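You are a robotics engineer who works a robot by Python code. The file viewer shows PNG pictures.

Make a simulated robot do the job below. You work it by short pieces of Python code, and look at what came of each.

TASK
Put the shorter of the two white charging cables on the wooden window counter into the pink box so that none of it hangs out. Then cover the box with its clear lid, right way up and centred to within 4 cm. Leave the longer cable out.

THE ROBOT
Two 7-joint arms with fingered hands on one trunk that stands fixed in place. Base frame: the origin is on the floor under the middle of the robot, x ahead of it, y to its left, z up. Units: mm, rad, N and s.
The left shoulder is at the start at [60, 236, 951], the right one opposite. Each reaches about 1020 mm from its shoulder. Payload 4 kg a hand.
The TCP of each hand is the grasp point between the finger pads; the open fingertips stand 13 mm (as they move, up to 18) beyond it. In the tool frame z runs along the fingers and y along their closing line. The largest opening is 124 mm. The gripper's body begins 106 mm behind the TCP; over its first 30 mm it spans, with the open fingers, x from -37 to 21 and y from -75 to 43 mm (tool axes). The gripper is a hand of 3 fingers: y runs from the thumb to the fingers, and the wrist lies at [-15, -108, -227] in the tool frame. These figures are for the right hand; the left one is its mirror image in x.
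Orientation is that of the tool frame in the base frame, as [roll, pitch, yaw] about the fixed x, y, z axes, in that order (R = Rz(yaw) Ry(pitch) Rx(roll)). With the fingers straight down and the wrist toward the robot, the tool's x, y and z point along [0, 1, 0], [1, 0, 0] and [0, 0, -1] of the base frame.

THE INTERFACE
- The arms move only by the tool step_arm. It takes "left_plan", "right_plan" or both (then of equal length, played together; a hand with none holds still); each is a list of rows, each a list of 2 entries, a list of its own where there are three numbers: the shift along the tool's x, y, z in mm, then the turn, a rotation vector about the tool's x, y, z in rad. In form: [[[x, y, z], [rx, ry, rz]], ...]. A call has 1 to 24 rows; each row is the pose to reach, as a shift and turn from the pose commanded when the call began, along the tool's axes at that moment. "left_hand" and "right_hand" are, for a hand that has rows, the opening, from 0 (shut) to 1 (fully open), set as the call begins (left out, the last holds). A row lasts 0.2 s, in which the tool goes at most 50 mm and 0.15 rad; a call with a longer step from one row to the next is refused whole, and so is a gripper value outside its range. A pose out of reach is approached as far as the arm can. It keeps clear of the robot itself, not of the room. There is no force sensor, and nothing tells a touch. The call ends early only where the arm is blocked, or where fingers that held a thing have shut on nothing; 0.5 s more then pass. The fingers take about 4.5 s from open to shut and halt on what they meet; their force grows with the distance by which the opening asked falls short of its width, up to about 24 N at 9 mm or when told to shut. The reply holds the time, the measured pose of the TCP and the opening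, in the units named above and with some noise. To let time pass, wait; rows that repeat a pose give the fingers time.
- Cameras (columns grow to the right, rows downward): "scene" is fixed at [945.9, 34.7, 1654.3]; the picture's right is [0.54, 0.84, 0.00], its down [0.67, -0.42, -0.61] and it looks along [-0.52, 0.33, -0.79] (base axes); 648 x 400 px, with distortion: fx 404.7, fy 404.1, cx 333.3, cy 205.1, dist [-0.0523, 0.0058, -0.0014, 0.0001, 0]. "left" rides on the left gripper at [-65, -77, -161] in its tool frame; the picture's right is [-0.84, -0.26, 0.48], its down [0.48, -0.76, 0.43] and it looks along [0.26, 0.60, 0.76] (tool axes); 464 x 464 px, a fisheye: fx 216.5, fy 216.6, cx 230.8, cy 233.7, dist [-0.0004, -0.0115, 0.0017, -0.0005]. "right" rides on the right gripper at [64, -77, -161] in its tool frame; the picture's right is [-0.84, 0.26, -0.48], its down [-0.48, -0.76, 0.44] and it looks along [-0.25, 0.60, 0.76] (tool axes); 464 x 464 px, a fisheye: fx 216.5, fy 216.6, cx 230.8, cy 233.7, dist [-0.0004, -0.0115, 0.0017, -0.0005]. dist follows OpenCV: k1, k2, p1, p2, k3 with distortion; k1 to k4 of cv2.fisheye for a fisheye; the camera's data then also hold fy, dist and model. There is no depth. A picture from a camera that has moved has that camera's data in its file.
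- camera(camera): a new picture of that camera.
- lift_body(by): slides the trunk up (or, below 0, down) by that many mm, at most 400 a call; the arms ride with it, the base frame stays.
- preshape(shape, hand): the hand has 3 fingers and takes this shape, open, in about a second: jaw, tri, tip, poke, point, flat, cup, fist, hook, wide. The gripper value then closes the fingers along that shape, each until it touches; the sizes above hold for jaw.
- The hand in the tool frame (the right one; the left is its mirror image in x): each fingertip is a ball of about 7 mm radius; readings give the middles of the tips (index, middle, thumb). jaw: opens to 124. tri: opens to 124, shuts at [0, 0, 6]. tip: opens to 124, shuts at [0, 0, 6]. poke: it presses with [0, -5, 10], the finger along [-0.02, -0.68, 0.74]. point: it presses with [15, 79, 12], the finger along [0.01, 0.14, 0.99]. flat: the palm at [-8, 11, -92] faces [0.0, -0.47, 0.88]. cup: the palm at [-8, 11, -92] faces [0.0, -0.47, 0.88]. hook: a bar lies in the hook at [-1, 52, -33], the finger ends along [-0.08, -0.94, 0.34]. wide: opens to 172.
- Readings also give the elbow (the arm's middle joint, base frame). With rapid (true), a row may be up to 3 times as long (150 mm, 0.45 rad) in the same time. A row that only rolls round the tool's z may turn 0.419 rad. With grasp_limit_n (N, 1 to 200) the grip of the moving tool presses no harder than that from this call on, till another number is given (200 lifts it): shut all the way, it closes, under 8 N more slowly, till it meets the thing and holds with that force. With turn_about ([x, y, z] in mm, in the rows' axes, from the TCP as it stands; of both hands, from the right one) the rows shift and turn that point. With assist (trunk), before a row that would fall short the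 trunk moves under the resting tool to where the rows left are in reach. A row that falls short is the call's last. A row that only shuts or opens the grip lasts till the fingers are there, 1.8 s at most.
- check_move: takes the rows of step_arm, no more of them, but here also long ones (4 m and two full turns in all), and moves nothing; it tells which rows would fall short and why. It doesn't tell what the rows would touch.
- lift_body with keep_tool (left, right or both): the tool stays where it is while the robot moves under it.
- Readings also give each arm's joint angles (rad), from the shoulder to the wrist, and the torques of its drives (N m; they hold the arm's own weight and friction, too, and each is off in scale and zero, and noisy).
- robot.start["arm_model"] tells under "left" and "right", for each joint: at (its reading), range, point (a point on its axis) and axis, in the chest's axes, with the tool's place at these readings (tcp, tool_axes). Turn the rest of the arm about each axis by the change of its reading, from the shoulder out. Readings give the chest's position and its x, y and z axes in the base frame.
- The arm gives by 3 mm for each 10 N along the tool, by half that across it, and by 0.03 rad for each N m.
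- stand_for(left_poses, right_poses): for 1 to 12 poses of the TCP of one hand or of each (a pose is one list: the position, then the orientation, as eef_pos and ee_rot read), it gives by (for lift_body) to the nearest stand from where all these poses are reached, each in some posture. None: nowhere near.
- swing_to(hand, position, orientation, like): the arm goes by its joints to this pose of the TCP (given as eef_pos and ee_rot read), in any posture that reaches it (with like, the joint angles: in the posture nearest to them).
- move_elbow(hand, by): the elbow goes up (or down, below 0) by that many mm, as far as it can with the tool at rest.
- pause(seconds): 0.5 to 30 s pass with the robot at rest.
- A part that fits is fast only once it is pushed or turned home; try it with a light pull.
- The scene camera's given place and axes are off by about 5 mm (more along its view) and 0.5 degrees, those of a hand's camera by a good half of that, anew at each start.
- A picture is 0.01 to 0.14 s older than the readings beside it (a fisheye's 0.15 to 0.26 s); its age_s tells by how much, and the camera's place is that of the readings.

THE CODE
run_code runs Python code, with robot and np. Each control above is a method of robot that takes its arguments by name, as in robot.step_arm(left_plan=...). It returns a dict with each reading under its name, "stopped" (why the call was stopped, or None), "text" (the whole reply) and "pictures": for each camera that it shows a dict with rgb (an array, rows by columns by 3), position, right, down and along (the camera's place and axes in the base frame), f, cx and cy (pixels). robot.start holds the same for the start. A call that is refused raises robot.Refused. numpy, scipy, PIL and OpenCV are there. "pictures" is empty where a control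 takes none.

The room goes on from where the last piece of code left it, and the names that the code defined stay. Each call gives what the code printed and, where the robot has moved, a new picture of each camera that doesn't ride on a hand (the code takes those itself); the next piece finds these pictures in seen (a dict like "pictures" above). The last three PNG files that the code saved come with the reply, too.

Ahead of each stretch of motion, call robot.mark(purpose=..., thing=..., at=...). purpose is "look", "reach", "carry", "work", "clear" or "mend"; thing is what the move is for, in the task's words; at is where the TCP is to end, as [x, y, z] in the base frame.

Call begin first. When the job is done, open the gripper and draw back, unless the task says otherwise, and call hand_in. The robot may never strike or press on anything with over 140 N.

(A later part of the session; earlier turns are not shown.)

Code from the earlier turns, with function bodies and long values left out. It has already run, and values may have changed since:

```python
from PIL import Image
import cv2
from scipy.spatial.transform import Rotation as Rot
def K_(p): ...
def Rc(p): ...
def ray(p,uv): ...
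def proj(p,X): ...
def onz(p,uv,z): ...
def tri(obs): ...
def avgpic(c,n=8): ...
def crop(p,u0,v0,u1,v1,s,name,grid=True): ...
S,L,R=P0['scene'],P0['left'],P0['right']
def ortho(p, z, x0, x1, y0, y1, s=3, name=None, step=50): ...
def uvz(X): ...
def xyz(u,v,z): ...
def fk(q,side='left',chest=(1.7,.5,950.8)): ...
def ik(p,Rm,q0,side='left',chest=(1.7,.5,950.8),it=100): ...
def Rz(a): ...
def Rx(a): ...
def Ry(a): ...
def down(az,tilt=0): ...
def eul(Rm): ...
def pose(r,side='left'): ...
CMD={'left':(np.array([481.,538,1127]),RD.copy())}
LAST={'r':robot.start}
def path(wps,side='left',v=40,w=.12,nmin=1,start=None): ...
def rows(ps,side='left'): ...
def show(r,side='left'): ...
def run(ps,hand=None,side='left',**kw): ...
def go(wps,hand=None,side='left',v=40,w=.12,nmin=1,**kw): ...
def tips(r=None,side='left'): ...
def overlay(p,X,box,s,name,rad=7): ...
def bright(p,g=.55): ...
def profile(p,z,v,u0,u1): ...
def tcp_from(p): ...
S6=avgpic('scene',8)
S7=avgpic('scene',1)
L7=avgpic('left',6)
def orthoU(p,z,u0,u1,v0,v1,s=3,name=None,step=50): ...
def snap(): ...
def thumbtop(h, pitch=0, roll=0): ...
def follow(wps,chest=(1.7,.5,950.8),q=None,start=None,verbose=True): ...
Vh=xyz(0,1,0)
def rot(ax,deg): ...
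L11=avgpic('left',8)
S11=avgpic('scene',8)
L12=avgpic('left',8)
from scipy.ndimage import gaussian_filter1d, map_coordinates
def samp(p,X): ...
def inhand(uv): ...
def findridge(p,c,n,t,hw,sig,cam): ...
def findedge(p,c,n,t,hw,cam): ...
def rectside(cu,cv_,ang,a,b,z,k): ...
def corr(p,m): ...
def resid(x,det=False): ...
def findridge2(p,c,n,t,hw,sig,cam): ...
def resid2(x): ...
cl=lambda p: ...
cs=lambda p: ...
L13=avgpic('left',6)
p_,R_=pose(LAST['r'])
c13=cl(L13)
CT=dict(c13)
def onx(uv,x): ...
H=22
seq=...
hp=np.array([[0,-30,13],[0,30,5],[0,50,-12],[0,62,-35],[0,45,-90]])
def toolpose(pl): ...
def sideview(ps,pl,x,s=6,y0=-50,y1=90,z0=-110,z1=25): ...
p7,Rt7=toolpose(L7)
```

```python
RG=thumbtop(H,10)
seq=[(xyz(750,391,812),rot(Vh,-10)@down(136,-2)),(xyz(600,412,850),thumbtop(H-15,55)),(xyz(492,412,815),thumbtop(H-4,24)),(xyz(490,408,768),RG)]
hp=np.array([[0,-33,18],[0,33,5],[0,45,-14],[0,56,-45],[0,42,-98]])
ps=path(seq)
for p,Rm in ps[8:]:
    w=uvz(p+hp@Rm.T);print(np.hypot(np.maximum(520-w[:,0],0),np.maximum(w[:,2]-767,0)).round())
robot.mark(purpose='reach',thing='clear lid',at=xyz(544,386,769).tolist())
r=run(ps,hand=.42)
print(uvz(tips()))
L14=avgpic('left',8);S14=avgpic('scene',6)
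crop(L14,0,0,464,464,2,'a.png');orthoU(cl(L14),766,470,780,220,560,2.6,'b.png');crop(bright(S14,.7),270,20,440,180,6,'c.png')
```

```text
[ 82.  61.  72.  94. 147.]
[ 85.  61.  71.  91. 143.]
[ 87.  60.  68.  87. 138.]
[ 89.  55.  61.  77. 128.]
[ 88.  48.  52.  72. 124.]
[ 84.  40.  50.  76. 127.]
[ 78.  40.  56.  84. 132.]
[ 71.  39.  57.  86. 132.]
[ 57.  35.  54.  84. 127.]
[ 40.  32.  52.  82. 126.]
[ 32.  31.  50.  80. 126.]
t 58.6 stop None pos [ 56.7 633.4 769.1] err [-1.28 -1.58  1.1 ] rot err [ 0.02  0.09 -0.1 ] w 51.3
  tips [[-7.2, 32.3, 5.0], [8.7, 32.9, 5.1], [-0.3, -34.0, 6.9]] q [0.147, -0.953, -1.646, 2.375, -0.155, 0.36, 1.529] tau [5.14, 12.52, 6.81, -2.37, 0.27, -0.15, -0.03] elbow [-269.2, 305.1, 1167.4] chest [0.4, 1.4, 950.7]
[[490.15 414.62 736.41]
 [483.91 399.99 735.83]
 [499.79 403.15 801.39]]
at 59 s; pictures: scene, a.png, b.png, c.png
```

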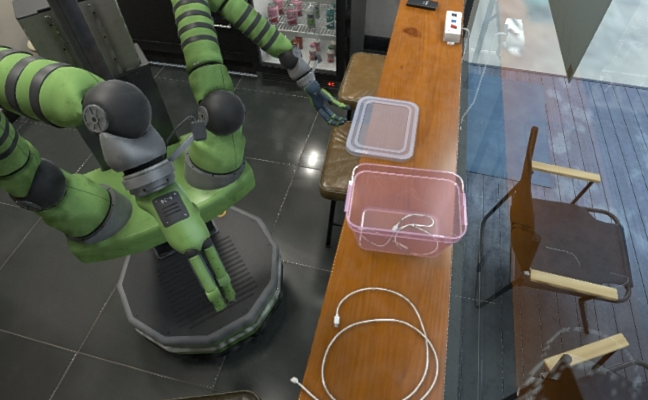

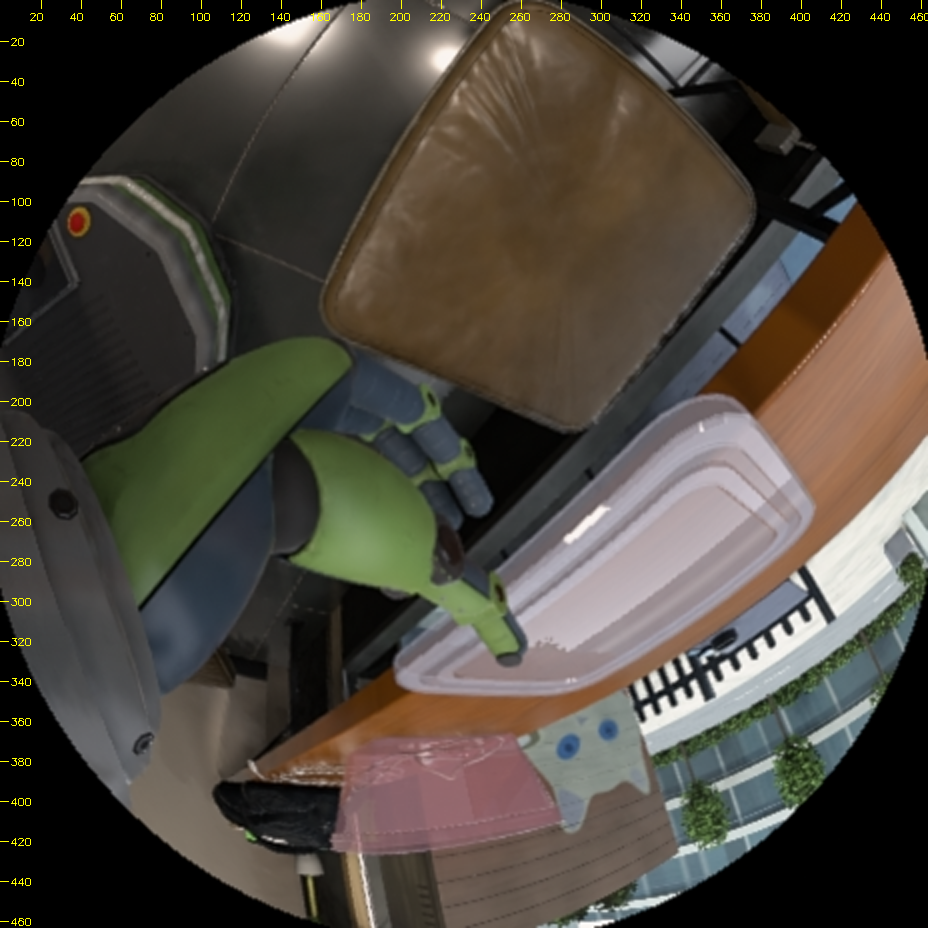

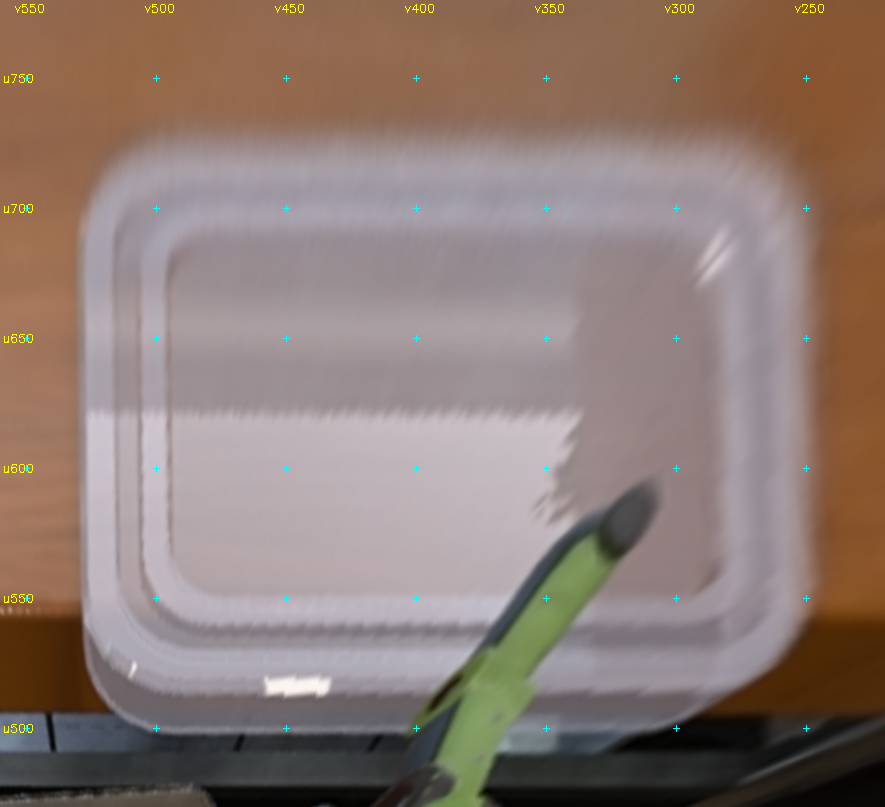

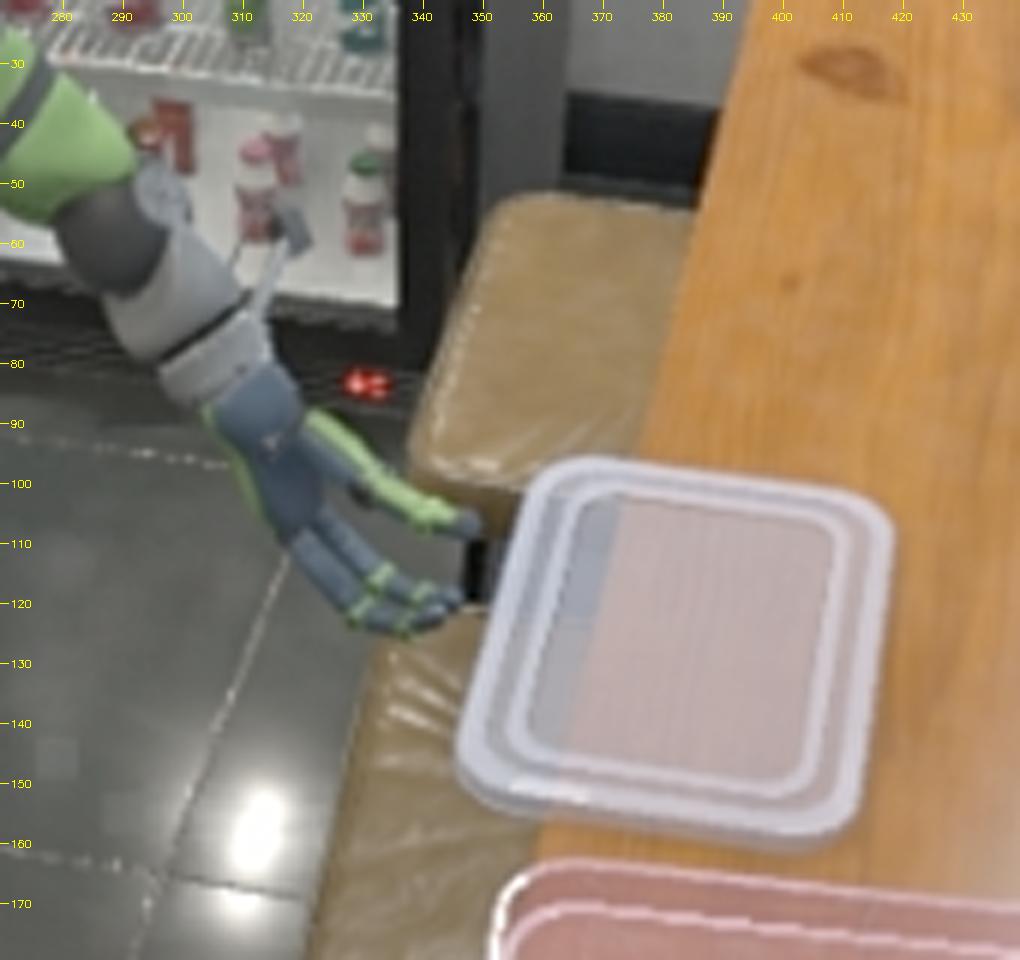

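```python
r=go([(xyz(545,386,767),RG)],v=16)
r=run([CMD['left']]*3,hand=0.0)
if r['left_grip_width']>20: r=run([CMD['left']]*4,hand=0.0)
print(uvz(tips()))
L15=avgpic('left',6);S15=avgpic('scene',6)
crop(L15,170,170,430,370,4,'a.png');crop(bright(S15,.8),290,60,440,180,7,'c.png')
```

```text
t 60.9 stop None pos [112.8 655.5 767.9] err [ 0.37 -2.82  0.9 ] rot err [-0.1   0.09 -0.1 ] w 51.3
  tips [[-7.2, 32.3, 5.0], [8.7, 32.9, 5.1], [-0.3, -34.0, 6.9]] q [-0.01, -0.88, -1.653, 2.386, -0.094, 0.232, 1.592] tau [3.7, 11.73, 6.15, -2.24, 0.08, -0.21, -0.09] elbow [-246.7, 360.2, 1172.1] chest [0.5, 1.6, 950.6]
t 63.8 stop None pos [112.7 655.5 767.8] err [ 0.27 -2.82  0.8 ] rot err [-0.1  -0.08 -0.13] w 5.0
  tips [[-5.8, 6.8, 4.1], [8.8, 8.1, 3.1], [0.4, -6.5, 8.1]] q [-0.01, -0.876, -1.653, 2.388, -0.094, 0.232, 1.593] tau [4.0, 12.46, 6.73, -2.3, 0.08, -0.21, -0.1] elbow [-248.2, 358.0, 1173.0] chest [0.5, 1.6, 950.6]
[[548.07 388.04 760.38]
 [541.27 375.06 759.3 ]
 [551.44 379.91 772.78]]
at 64 s; pictures: scene, a.png, c.png
```

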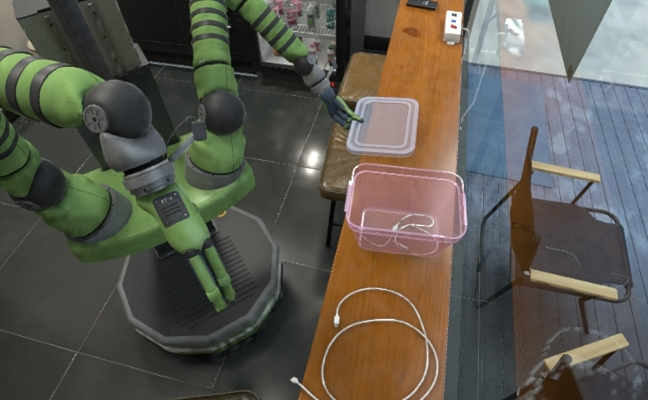

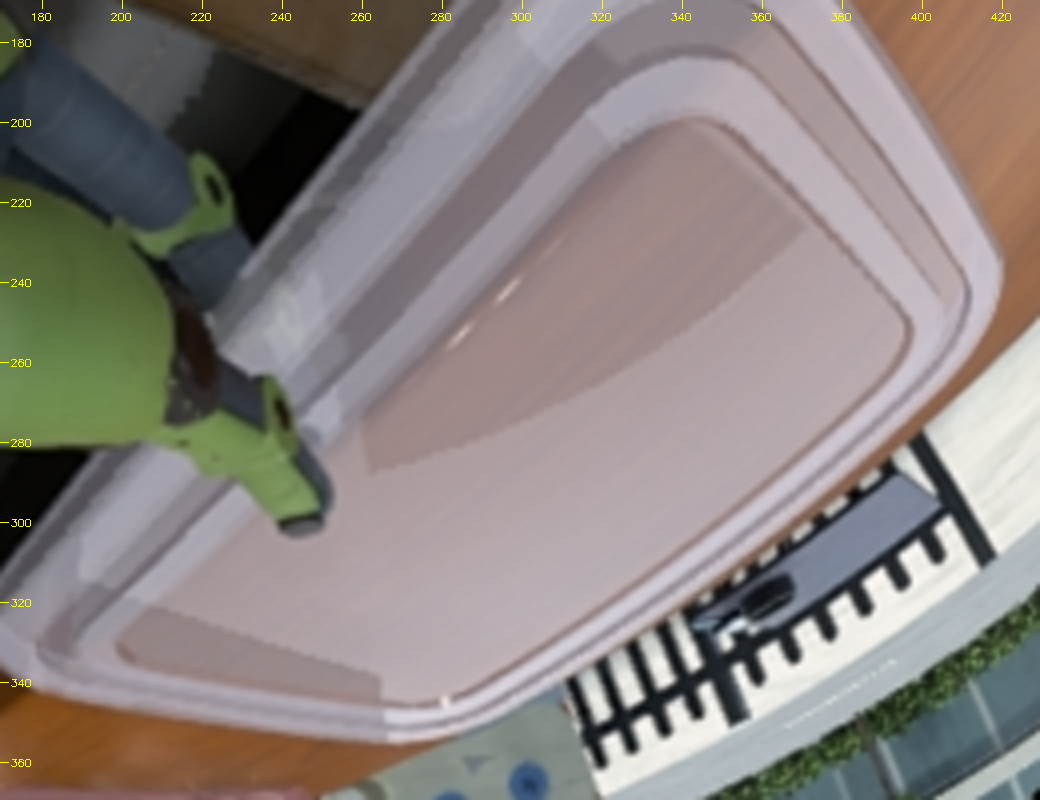

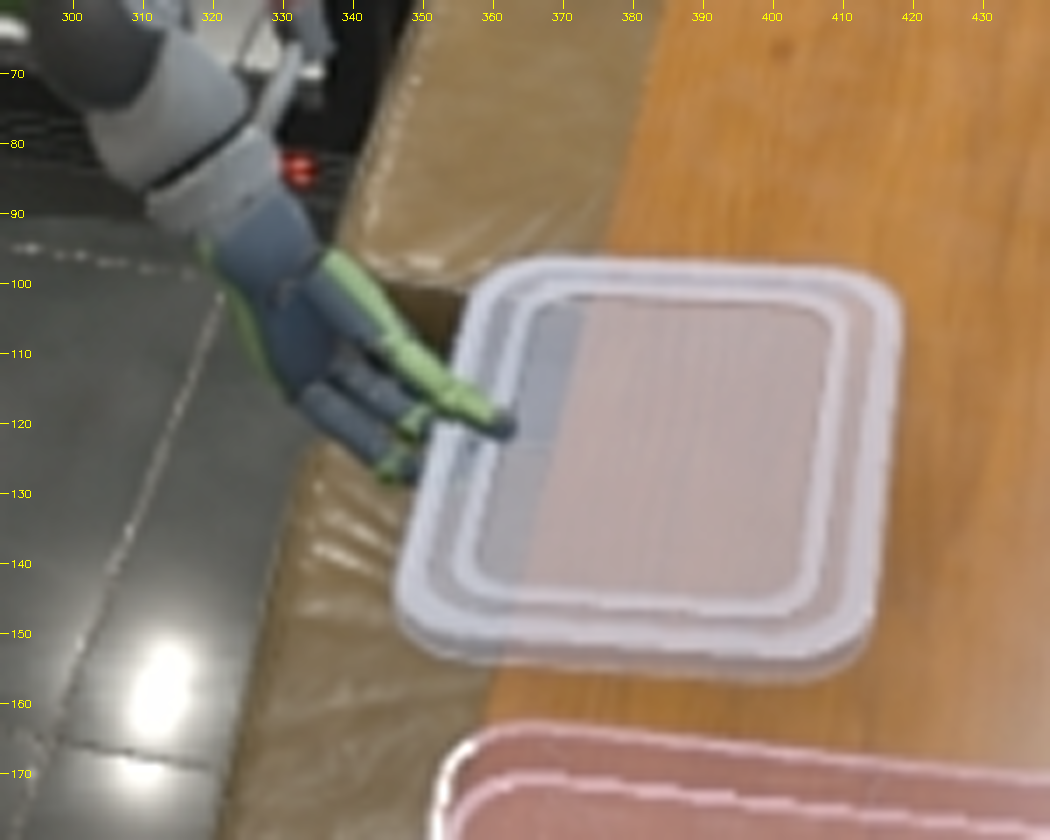

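```python
def rrect(a,b,r,step=12):
    P_=[];N=[]
    for s in (1,-1):
        for t in np.arange(-b+r,b-r+.1,step):P_.append((s*a,t));N.append((s,0))
        for t in np.arange(-a+r,a-r+.1,step):P_.append((t,s*b));N.append((0,s))
        for s_ in (1,-1):
            for th in np.radians([22,45,68]):
                n=np.array([s*np.cos(th),s_*np.sin(th)]);P_.append(np.array([s*(a-r),s_*(b-r)])+r*n);N.append(n)
    return np.c_[np.array(P_),np.zeros(len(P_))],np.c_[np.array(N),np.zeros(len(N))]
E=[rrect(72,109,18),rrect(82,119,27),rrect(91.5,129.5,28)]
EP=np.vstack([e[0] for e in E]);EN=np.vstack([E[0][1],-E[1][1],E[2][1]])
OUT=rrect(106,143,40,8)[0]
def fitlid(cams,c0,R0,sigs=(5,3,2,1.2),starts=None):
    from scipy.optimize import minimize
    def score(x,ims,d):
        Rm=R0@Rot.from_rotvec(x[3:]/150).as_matrix();c=c0+x[:3];s=0
        for p,im in zip(cams,ims):
            a=proj(p,c+(EP+d*EN)@Rm.T);b=proj(p,c+(EP-d*EN)@Rm.T)
            g=map_coordinates(im,[a[:,1],a[:,0]],order=1,mode='nearest')-map_coordinates(im,[b[:,1],b[:,0]],order=1,mode='nearest')
            s+=np.mean(np.tanh(g/25))*(1 if p['model']=='fisheye' else .4)
        return -s
    best=None
    IM=[[cv2.GaussianBlur(p['rgb'][:,:,2].astype(np.float32),(0,0),sg*(.5 if p['model']=='fisheye' else .15)) for p in cams] for sg in sigs]
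    for x in (starts if starts is not None else [np.zeros(6)]):
        x=np.array(x,float)
        for sg,ims in zip(sigs,IM):
            o=minimize(score,x,args=(ims,max(sg,2)),method='Nelder-Mead',options=dict(initial_simplex=x+np.vstack([np.zeros(6),np.eye(6)*sg]),xatol=.05,fatol=1e-4,maxfev=900));x=o.x
        if best is None or o.fun<best.fun:best=o
    x=best.x;print('score',-best.fun);return c0+x[:3],R0@Rot.from_rotvec(x[3:]/150).as_matrix()
def drawpts(p,Xs,box,s,name):
    crop(p,*box,s,name);im=np.array(Image.open(name))
    for X,col in Xs:
        for uv in proj(p,X):cv2.circle(im,(int((uv[0]-box[0]+.5)*s),int((uv[1]-box[1]+.5)*s)),1,col,-1)
    Image.fromarray(im).save(name)
def lidpts(c,Rm): return [(c+EP@Rm.T,(255,0,0)),(c+(OUT-[0,0,1.5])@Rm.T,(0,0,255)),(c+(OUT-[0,0,15])@Rm.T,(0,255,0))]
def lidinfo(c,Rm): print('lid',uvz(c)[0],'rpy(uv)',Rot.from_matrix(Rz(-45)@Rm).as_euler('xyz',degrees=True))
c14,Rl14=fitlid([cl(L14)],xyz(623,388,765),Rz(45));lidinfo(c14,Rl14)
c15,Rl15=fitlid([cl(L15),cs(S15)],xyz(623,388,776),Rz(45)@Ry(-5),starts=[[0,0,dz,rx,ry,0] for dz,ry in((-4,6),(0,0),(5,-8)) for rx in(-8,0)]);lidinfo(c15,Rl15)
drawpts(cl(L15),lidpts(c15,Rl15),(140,120,440,380),4,'a.png');drawpts(cs(S15),lidpts(c15,Rl15),(320,80,440,180),8,'b.png');drawpts(cl(L14),lidpts(c14,Rl14),(180,180,420,360),4,'c.png')
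```

```text
score 0.43834125995635986
lid [623.45 386.97 764.88] rpy(uv) [0.47 0.33 0.75]
score 0.9101395010948181
lid [623.05 388.87 774.16] rpy(uv) [-1.55 -6.48  1.21]
at 64 s; pictures: a.png, b.png, c.png
```

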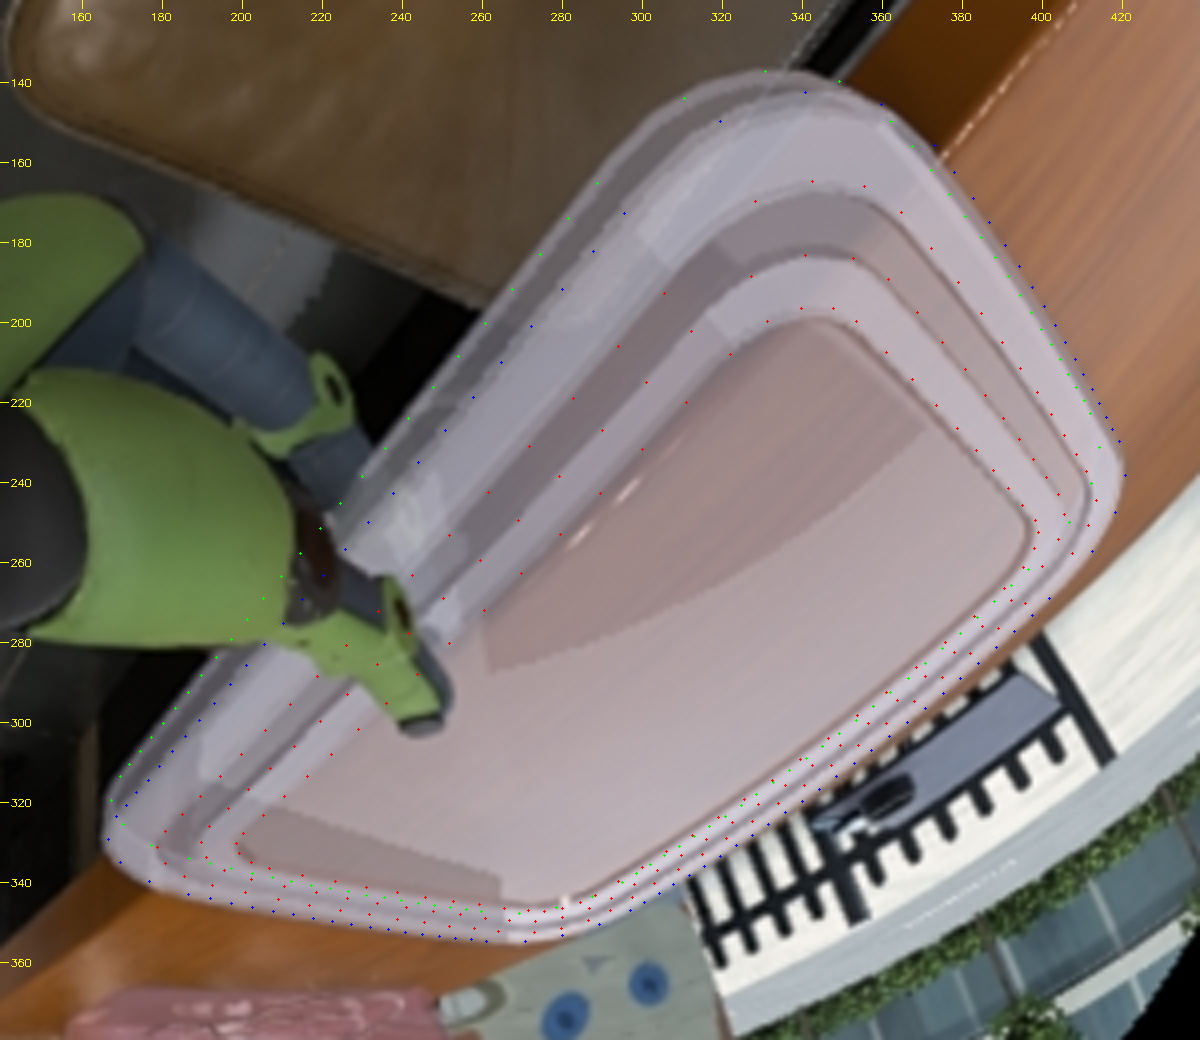

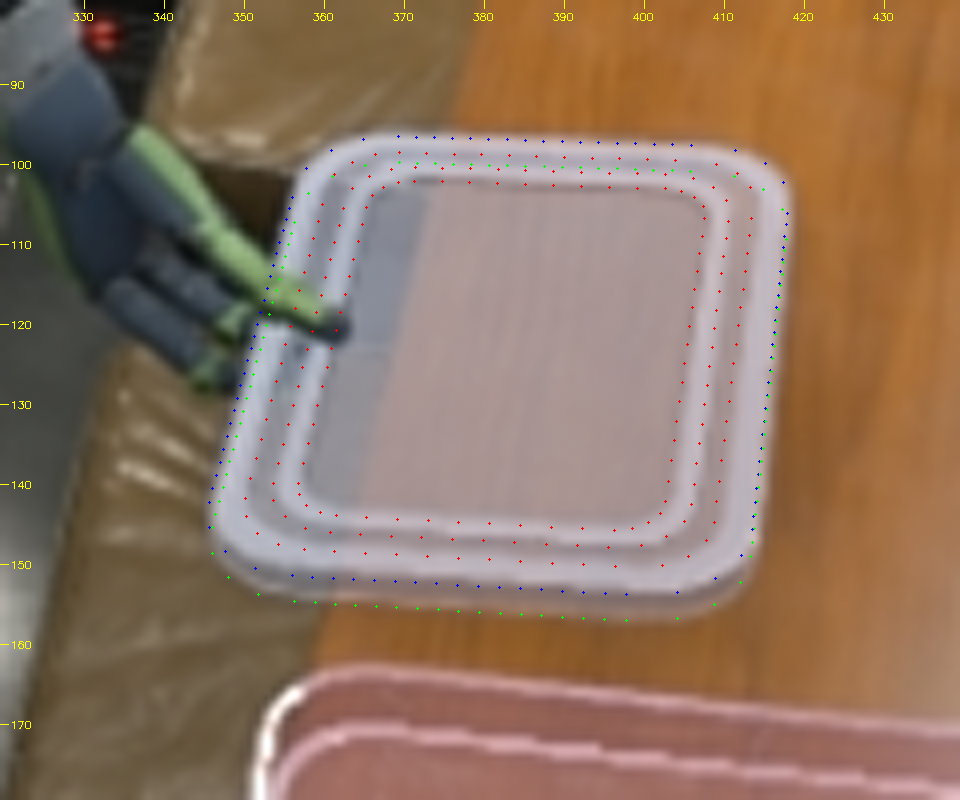

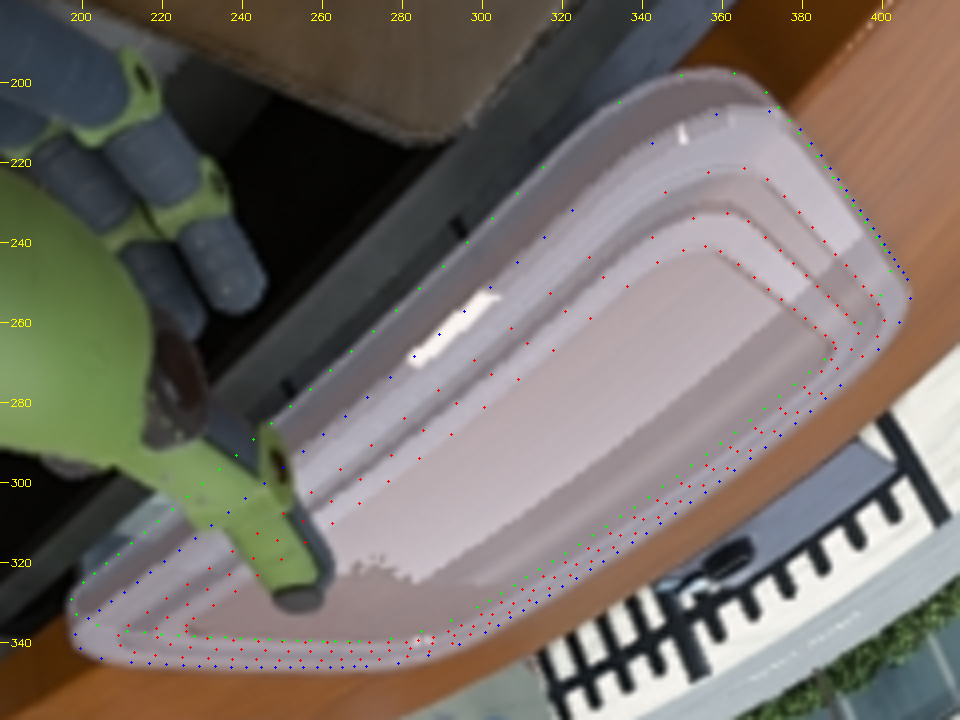

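```python
def setgrip(c,Rl):
    global GP,GR
    p,Rm=CMD['left'];GP=Rl.T@(p-c);GR=Rl.T@Rm
def tcpfor(c,Rl): return (np.array(c,float)+Rl@GP,Rl@GR)
def lidfor(p,Rm): Rl=Rm@GR.T;return p-Rl@GP,Rl
setgrip(c15,Rl15);print('tips in lid',(tips()-c15)@Rl15)
RB=Rz(-40.7);CB=xyz(725.6,-14.9,897)
hov=CB+RB@[-37,0,42]
seq=[tcpfor(xyz(640,385,850),Rz(41)@Ry(-3)),tcpfor(xyz(700,275,955),Rz(8)),tcpfor(xyz(720,100,958),Rz(-30)),tcpfor(hov,RB)]
print(robot.check_move(left_plan=rows(seq))['text'])
ps=path(seq,v=28,w=.085)
for p,Rm in ps:
    c,Rl=lidfor(p,Rm);o=uvz(c+(OUT-[0,0,15])@Rl.T);print(uvz(p)[0].round(),'umax',o[:,0].max().round(),'vmin',o[:,1].min().round(),'zmin',o[:,2].min().round(),'cam',uvz(p+Rm@[-65,-77,-161])[0].round(),'wr',uvz(p+Rm@[15,-108,-227])[0].round())
```

```text
tips in lid [[-76.06   0.89  -5.21]
 [-83.21 -11.94  -5.83]
 [-71.48  -7.63   6.52]]
every row is in reach
left fingertips at the last pose, as now bent (base frame): [[441.0, 576.0, 933.0], [427.0, 570.0, 933.0], [438.0, 566.0, 946.0]]
[547. 387. 777.] umax 733.0 vmin 245.0 zmin 755.0 cam [440. 505. 882.] wr [354. 455. 925.]
[551. 389. 798.] umax 737.0 vmin 246.0 zmin 777.0 cam [448. 508. 906.] wr [361. 460. 949.]
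[556. 390. 824.] umax 745.0 vmin 243.0 zmin 805.0 cam [459. 511. 935.] wr [372. 465. 979.]
[562. 389. 850.] umax 754.0 vmin 237.0 zmin 832.0 cam [472. 512. 963.] wr [ 384.  469. 1009.]
[568. 384. 870.] umax 767.0 vmin 222.0 zmin 852.0 cam [489. 514. 985.] wr [ 398.  478. 1031.]
[577. 377. 891.] umax 782.0 vmin 204.0 zmin 873.0 cam [ 510.  512. 1006.] wr [ 416.  484. 1053.]
[588. 368. 911.] umax 798.0 vmin 186.0 zmin 893.0 cam [ 532.  508. 1027.] wr [ 437.  487. 1074.]
[600. 357. 929.] umax 814.0 vmin 167.0 zmin 911.0 cam [ 556.  500. 1045.] wr [ 460.  487. 1093.]
[612. 345. 943.] umax 828.0 vmin 148.0 zmin 925.0 cam [ 581.  491. 1060.] wr [ 485.  485. 1109.]
[625. 333. 953.] umax 842.0 vmin 131.0 zmin 935.0 cam [ 607.  481. 1070.] wr [ 510.  483. 1120.]
[636. 321. 957.] umax 854.0 vmin 114.0 zmin 940.0 cam [ 631.  470. 1075.] wr [ 536.  479. 1125.]
[647. 309. 957.] umax 864.0 vmin 97.0 zmin 941.0 cam [ 654.  458. 1076.] wr [ 559.  475. 1126.]
[656. 295. 958.] umax 871.0 vmin 80.0 zmin 941.0 cam [ 675.  442. 1076.] wr [ 582.  467. 1126.]
[664. 279. 958.] umax 876.0 vmin 63.0 zmin 942.0 cam [ 694.  424. 1077.] wr [ 604.  456. 1127.]
[671. 261. 959.] umax 878.0 vmin 45.0 zmin 942.0 cam [ 713.  403. 1077.] wr [ 626.  442. 1127.]
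[677. 242. 959.] umax 879.0 vmin 26.0 zmin 943.0 cam [ 731.  380. 1077.] wr [ 647.  426. 1128.]
[684. 222. 959.] umax 880.0 vmin 8.0 zmin 943.0 cam [ 749.  355. 1078.] wr [ 669.  408. 1128.]
[690. 201. 960.] umax 879.0 vmin -10.0 zmin 943.0 cam [ 766.  329. 1078.] wr [ 690.  388. 1128.]
[697. 180. 960.] umax 877.0 vmin -27.0 zmin 943.0 cam [ 783.  301. 1078.] wr [ 712.  366. 1128.]
[704. 155. 957.] umax 875.0 vmin -46.0 zmin 940.0 cam [ 798.  270. 1075.] wr [ 733.  340. 1126.]
[710. 130. 950.] umax 873.0 vmin -67.0 zmin 934.0 cam [ 811.  239. 1068.] wr [ 750.  313. 1119.]
[714. 110. 944.] umax 871.0 vmin -83.0 zmin 927.0 cam [ 820.  214. 1062.] wr [ 762.  291. 1112.]
[716. 100. 941.] umax 870.0 vmin -91.0 zmin 924.0 cam [ 824.  202. 1059.] wr [ 768.  280. 1109.]
at 64 s; pictures: scene
```

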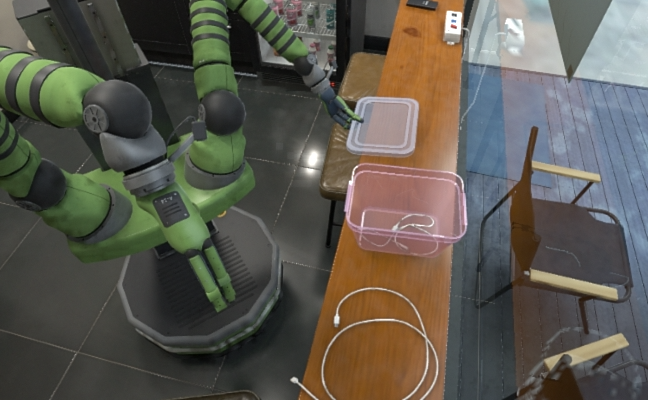

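```python
robot.mark(purpose='carry',thing='clear lid',at=tcpfor(CB+RB@[-37,0,8],RB)[0].tolist())
r=run(ps[:5])
Lq=avgpic('left',1)
cq,Rq=fitlid([cl(Lq)],*lidfor(*CMD['left']),sigs=(3,1.5));lidinfo(cq,Rq);lidinfo(*lidfor(*CMD['left']))
if np.linalg.norm(cq-lidfor(*CMD['left'])[0])<8 and not r['stopped']:
    r=run(ps[5:])
L16=avgpic('left',8);S16=avgpic('scene',8)
c16,Rl16=fitlid([cl(L16),cs(S16)],*lidfor(*CMD['left']));lidinfo(c16,Rl16);lidinfo(*lidfor(*CMD['left']))
RIM=rrect(100.9,137.5,35,8)[0]
drawpts(cl(L16),lidpts(c16,Rl16)+[(CB+RIM@RB.T,(255,255,0))],(120,100,440,380),3,'a.png');drawpts(cs(S16),lidpts(c16,Rl16)+[(CB+RIM@RB.T,(255,255,0))],(330,110,490,270),6,'b.png')
```

```text
t 65.3 stop None pos [130.4 672.  871.2] err [ 0.4  -1.75  0.79] rot err [-0.41 -0.48 -0.03] w 5.0
  tips [[-5.8, 6.8, 4.1], [9.4, 6.5, 4.4], [0.4, -6.5, 8.1]] q [0.155, -0.716, -1.319, 2.241, -0.051, 0.6, 1.681] tau [2.77, 7.18, 6.35, -5.99, 0.49, -0.19, -0.14] elbow [-196.5, 337.9, 1239.2] chest [0.6, 1.6, 950.7]
score 0.6440277099609375
lid [645.66 372.89 870.53] rpy(uv) [-0.68 -1.76 -9.03]
lid [645.95 373.29 872.22] rpy(uv) [ 0.11 -2.54 -9.15]
t 70.0 stop None pos [434.6 575.4 941.5] err [-0.69 -1.43  0.84] rot err [-0.02 -0.42 -0.15] w 3.1
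  tips [[-7.7, 6.8, 5.0], [9.3, 7.4, 3.6], [0.4, -6.5, 8.1]] q [-1.223, -0.607, -1.714, 1.581, -0.276, 1.372, 1.473] tau [-1.89, 19.81, 8.96, -5.79, 0.89, -0.05, -0.13] elbow [16.8, 566.5, 1176.4] chest [1.3, 1.3, 950.9]
score 0.8063945174217224
lid [720.73  21.71 939.2 ] rpy(uv) [ -1.27   1.71 -84.87]
lid [722.83  22.   939.  ] rpy(uv) [  0.    0.  -85.7]
at 70 s; pictures: scene, a.png, b.png
```

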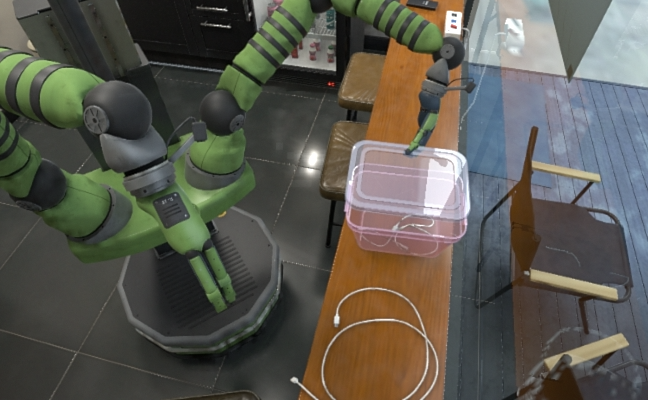

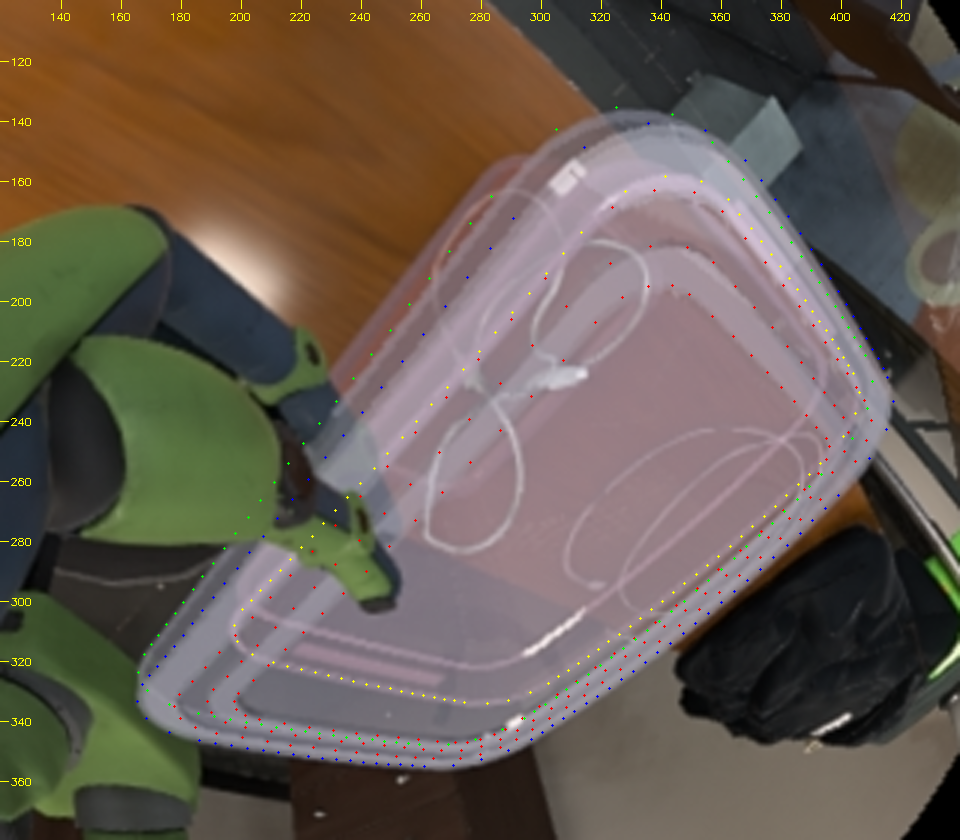

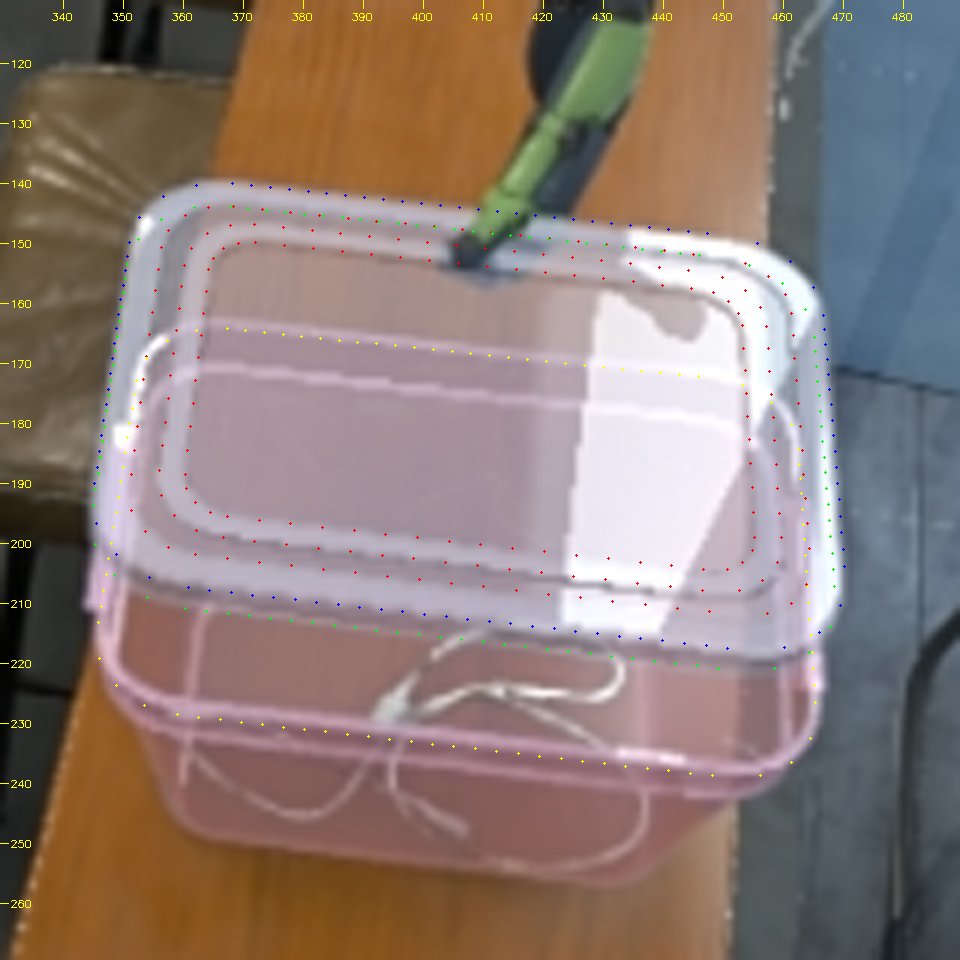

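```python
from scipy.optimize import minimize
def fitrim(p,z=897):
    im=p['rgb'][:,:,2].astype(np.float32);P_,N_=rrect(100.9,137.5,35,4)
    def sc(x):
        Rm=RB@Rz(x[2]);c=CB+RB@[x[0],x[1],z-897];g=0
        for d,w in((0,1),(4,-.5),(-4,-.5)):
            a=proj(p,c+(P_+d*N_)@Rm.T);g=g+w*map_coordinates(im,[a[:,1],a[:,0]],order=1,mode='nearest')
        return -np.mean(np.tanh(g/25))
    o=minimize(sc,[0,0,0],method='Nelder-Mead',options=dict(initial_simplex=np.vstack([np.zeros(3),np.diag([1.5,1.5,.6])])));return o.x,-o.fun
def inbox(c,Rl): print('  lid in box frame',RB.T@(c-CB),Rot.from_matrix(RB.T@Rl).as_euler('xyz',degrees=True))
for n,p in(('S',cs(S)),('S15',cs(S15)),('L16',cl(L16)),('L11',cl(L11))):print(n,fitrim(p))
inbox(c16,Rl16)
inbox(*fitlid([cl(L16)],*lidfor(*CMD['left']),sigs=(2,1.2)))
inbox(*fitlid([cs(S16)],c16,Rl16,sigs=(3,2)))
def orthoB(p,z,s=2.2,x0=-170,x1=125,y=160):
    YY,XX=np.meshgrid(np.arange(y,-y,-1/s),np.arange(x1,x0,-1/s))
    uv=proj(p,CB+np.c_[XX.ravel(),YY.ravel(),np.full(XX.size,z-897)]@RB.T).astype(np.float32)
    im=cv2.remap(p['rgb'],uv[:,0].reshape(XX.shape),uv[:,1].reshape(XX.shape),cv2.INTER_CUBIC).copy()
    for yy in(-143,-137.5,-114,0,114,137.5,143):
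        for xx in range(-160,121,20):cv2.circle(im,(int((y-yy)*s),int((x1-xx)*s)),1,(0,255,255),-1)
    return im
Image.fromarray(np.hstack([orthoB(cs(S16),939),orthoB(cs(S15),897)])).save('a.png')
Image.fromarray(np.hstack([orthoB(cl(L16),939),orthoB(cl(L16),897)])).save('b.png')
print('tips in box',(tips()-CB)@RB)
```

```text
S (array([-3.91,  0.26, -0.26]), np.float64(0.8410763740539551))
S15 (array([-3.9 ,  0.29, -0.23]), np.float64(0.8345202207565308))
L16 (array([ 0.24, -1.06,  0.15]), np.float64(0.4746691584587097))
L11 (array([-1.56, -0.54,  0.08]), np.float64(0.5890109539031982))
  lid in box frame [-36.87  -2.11  42.2 ] [-1.27  1.71  0.83]
score 0.5608680248260498
  lid in box frame [-36.23  -2.71  41.63] [-1.29  1.52  0.89]
score 0.2650567293167114
  lid in box frame [-34.18  -1.53  45.29] [-1.87  1.75  0.91]
tips in box [[-109.37    2.94   36.39]
 [-117.56  -12.03   36.59]
 [-106.31   -6.95   48.43]]
at 70 s; pictures: a.png, b.png
```

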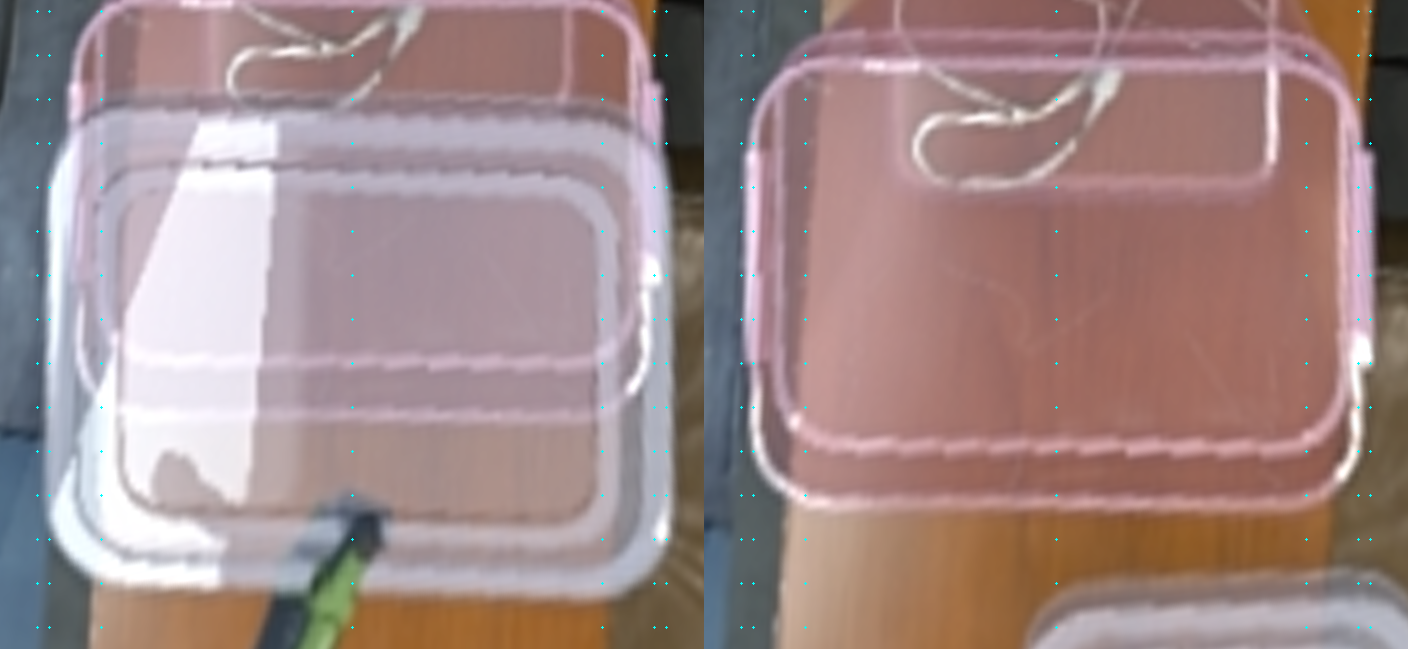

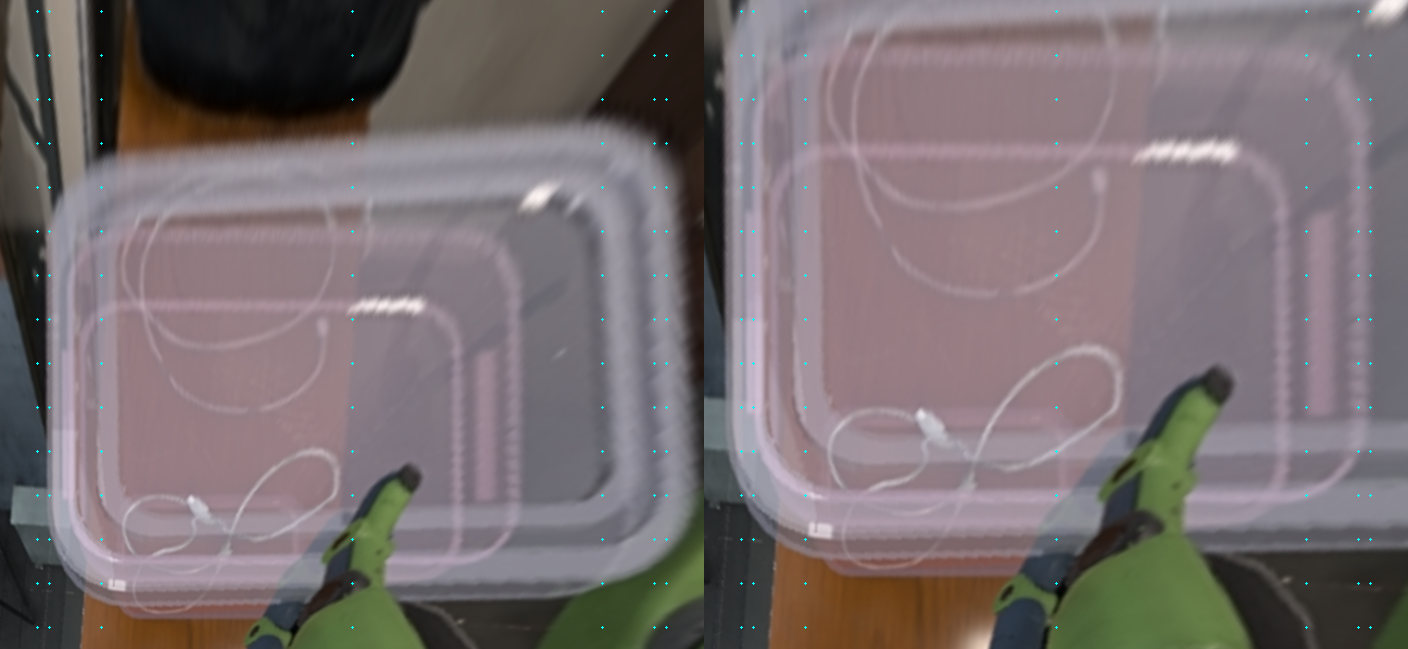

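```python
setgrip(c16,Rl16)
tp=tcpfor(CB+RB@[-42,-.3,12],RB@Ry(-1.5))
r=go([tp],v=10,w=.03)
L17=avgpic('left',6);S17=avgpic('scene',6)
c17,Rl17=fitlid([cl(L17),cs(S17)],*lidfor(*CMD['left']),sigs=(3,2,1.2));inbox(c17,Rl17);print(fitrim(cs(S17)),fitrim(cl(L17)))
print('tips in box',(tips()-CB)@RB)
crop(L17,120,100,440,380,3,'a.png');crop(S17,330,110,490,270,6,'b.png')
```

```text
t 71.5 stop None pos [432.3 580.1 905.4] err [-1.08 -2.28 -0.71] rot err [-0.11 -0.   -0.31] w 2.6
  tips [[-8.8, 7.4, 5.0], [9.8, 6.4, 3.5], [0.4, -6.5, 8.1]] q [-1.232, -0.698, -1.73, 1.599, -0.321, 1.323, 1.428] tau [-1.61, 20.62, 9.42, -5.05, 0.82, -0.11, -0.13] elbow [10.4, 579.3, 1148.4] chest [0.8, 1.1, 951.3]
score 0.5467896461486816
  lid in box frame [-43.21  -0.37  12.39] [ 2.26 -1.27 -0.9 ]
(array([-3.72,  0.35,  0.03]), np.float64(0.7012302875518799)) (array([-3.1 , -1.49, -0.49]), np.float64(0.2896451950073242))
tips in box [[-113.31    6.11    0.15]
 [-122.22  -10.29    1.17]
 [-111.42   -5.14   12.69]]
at 72 s; pictures: scene, a.png, b.png
```

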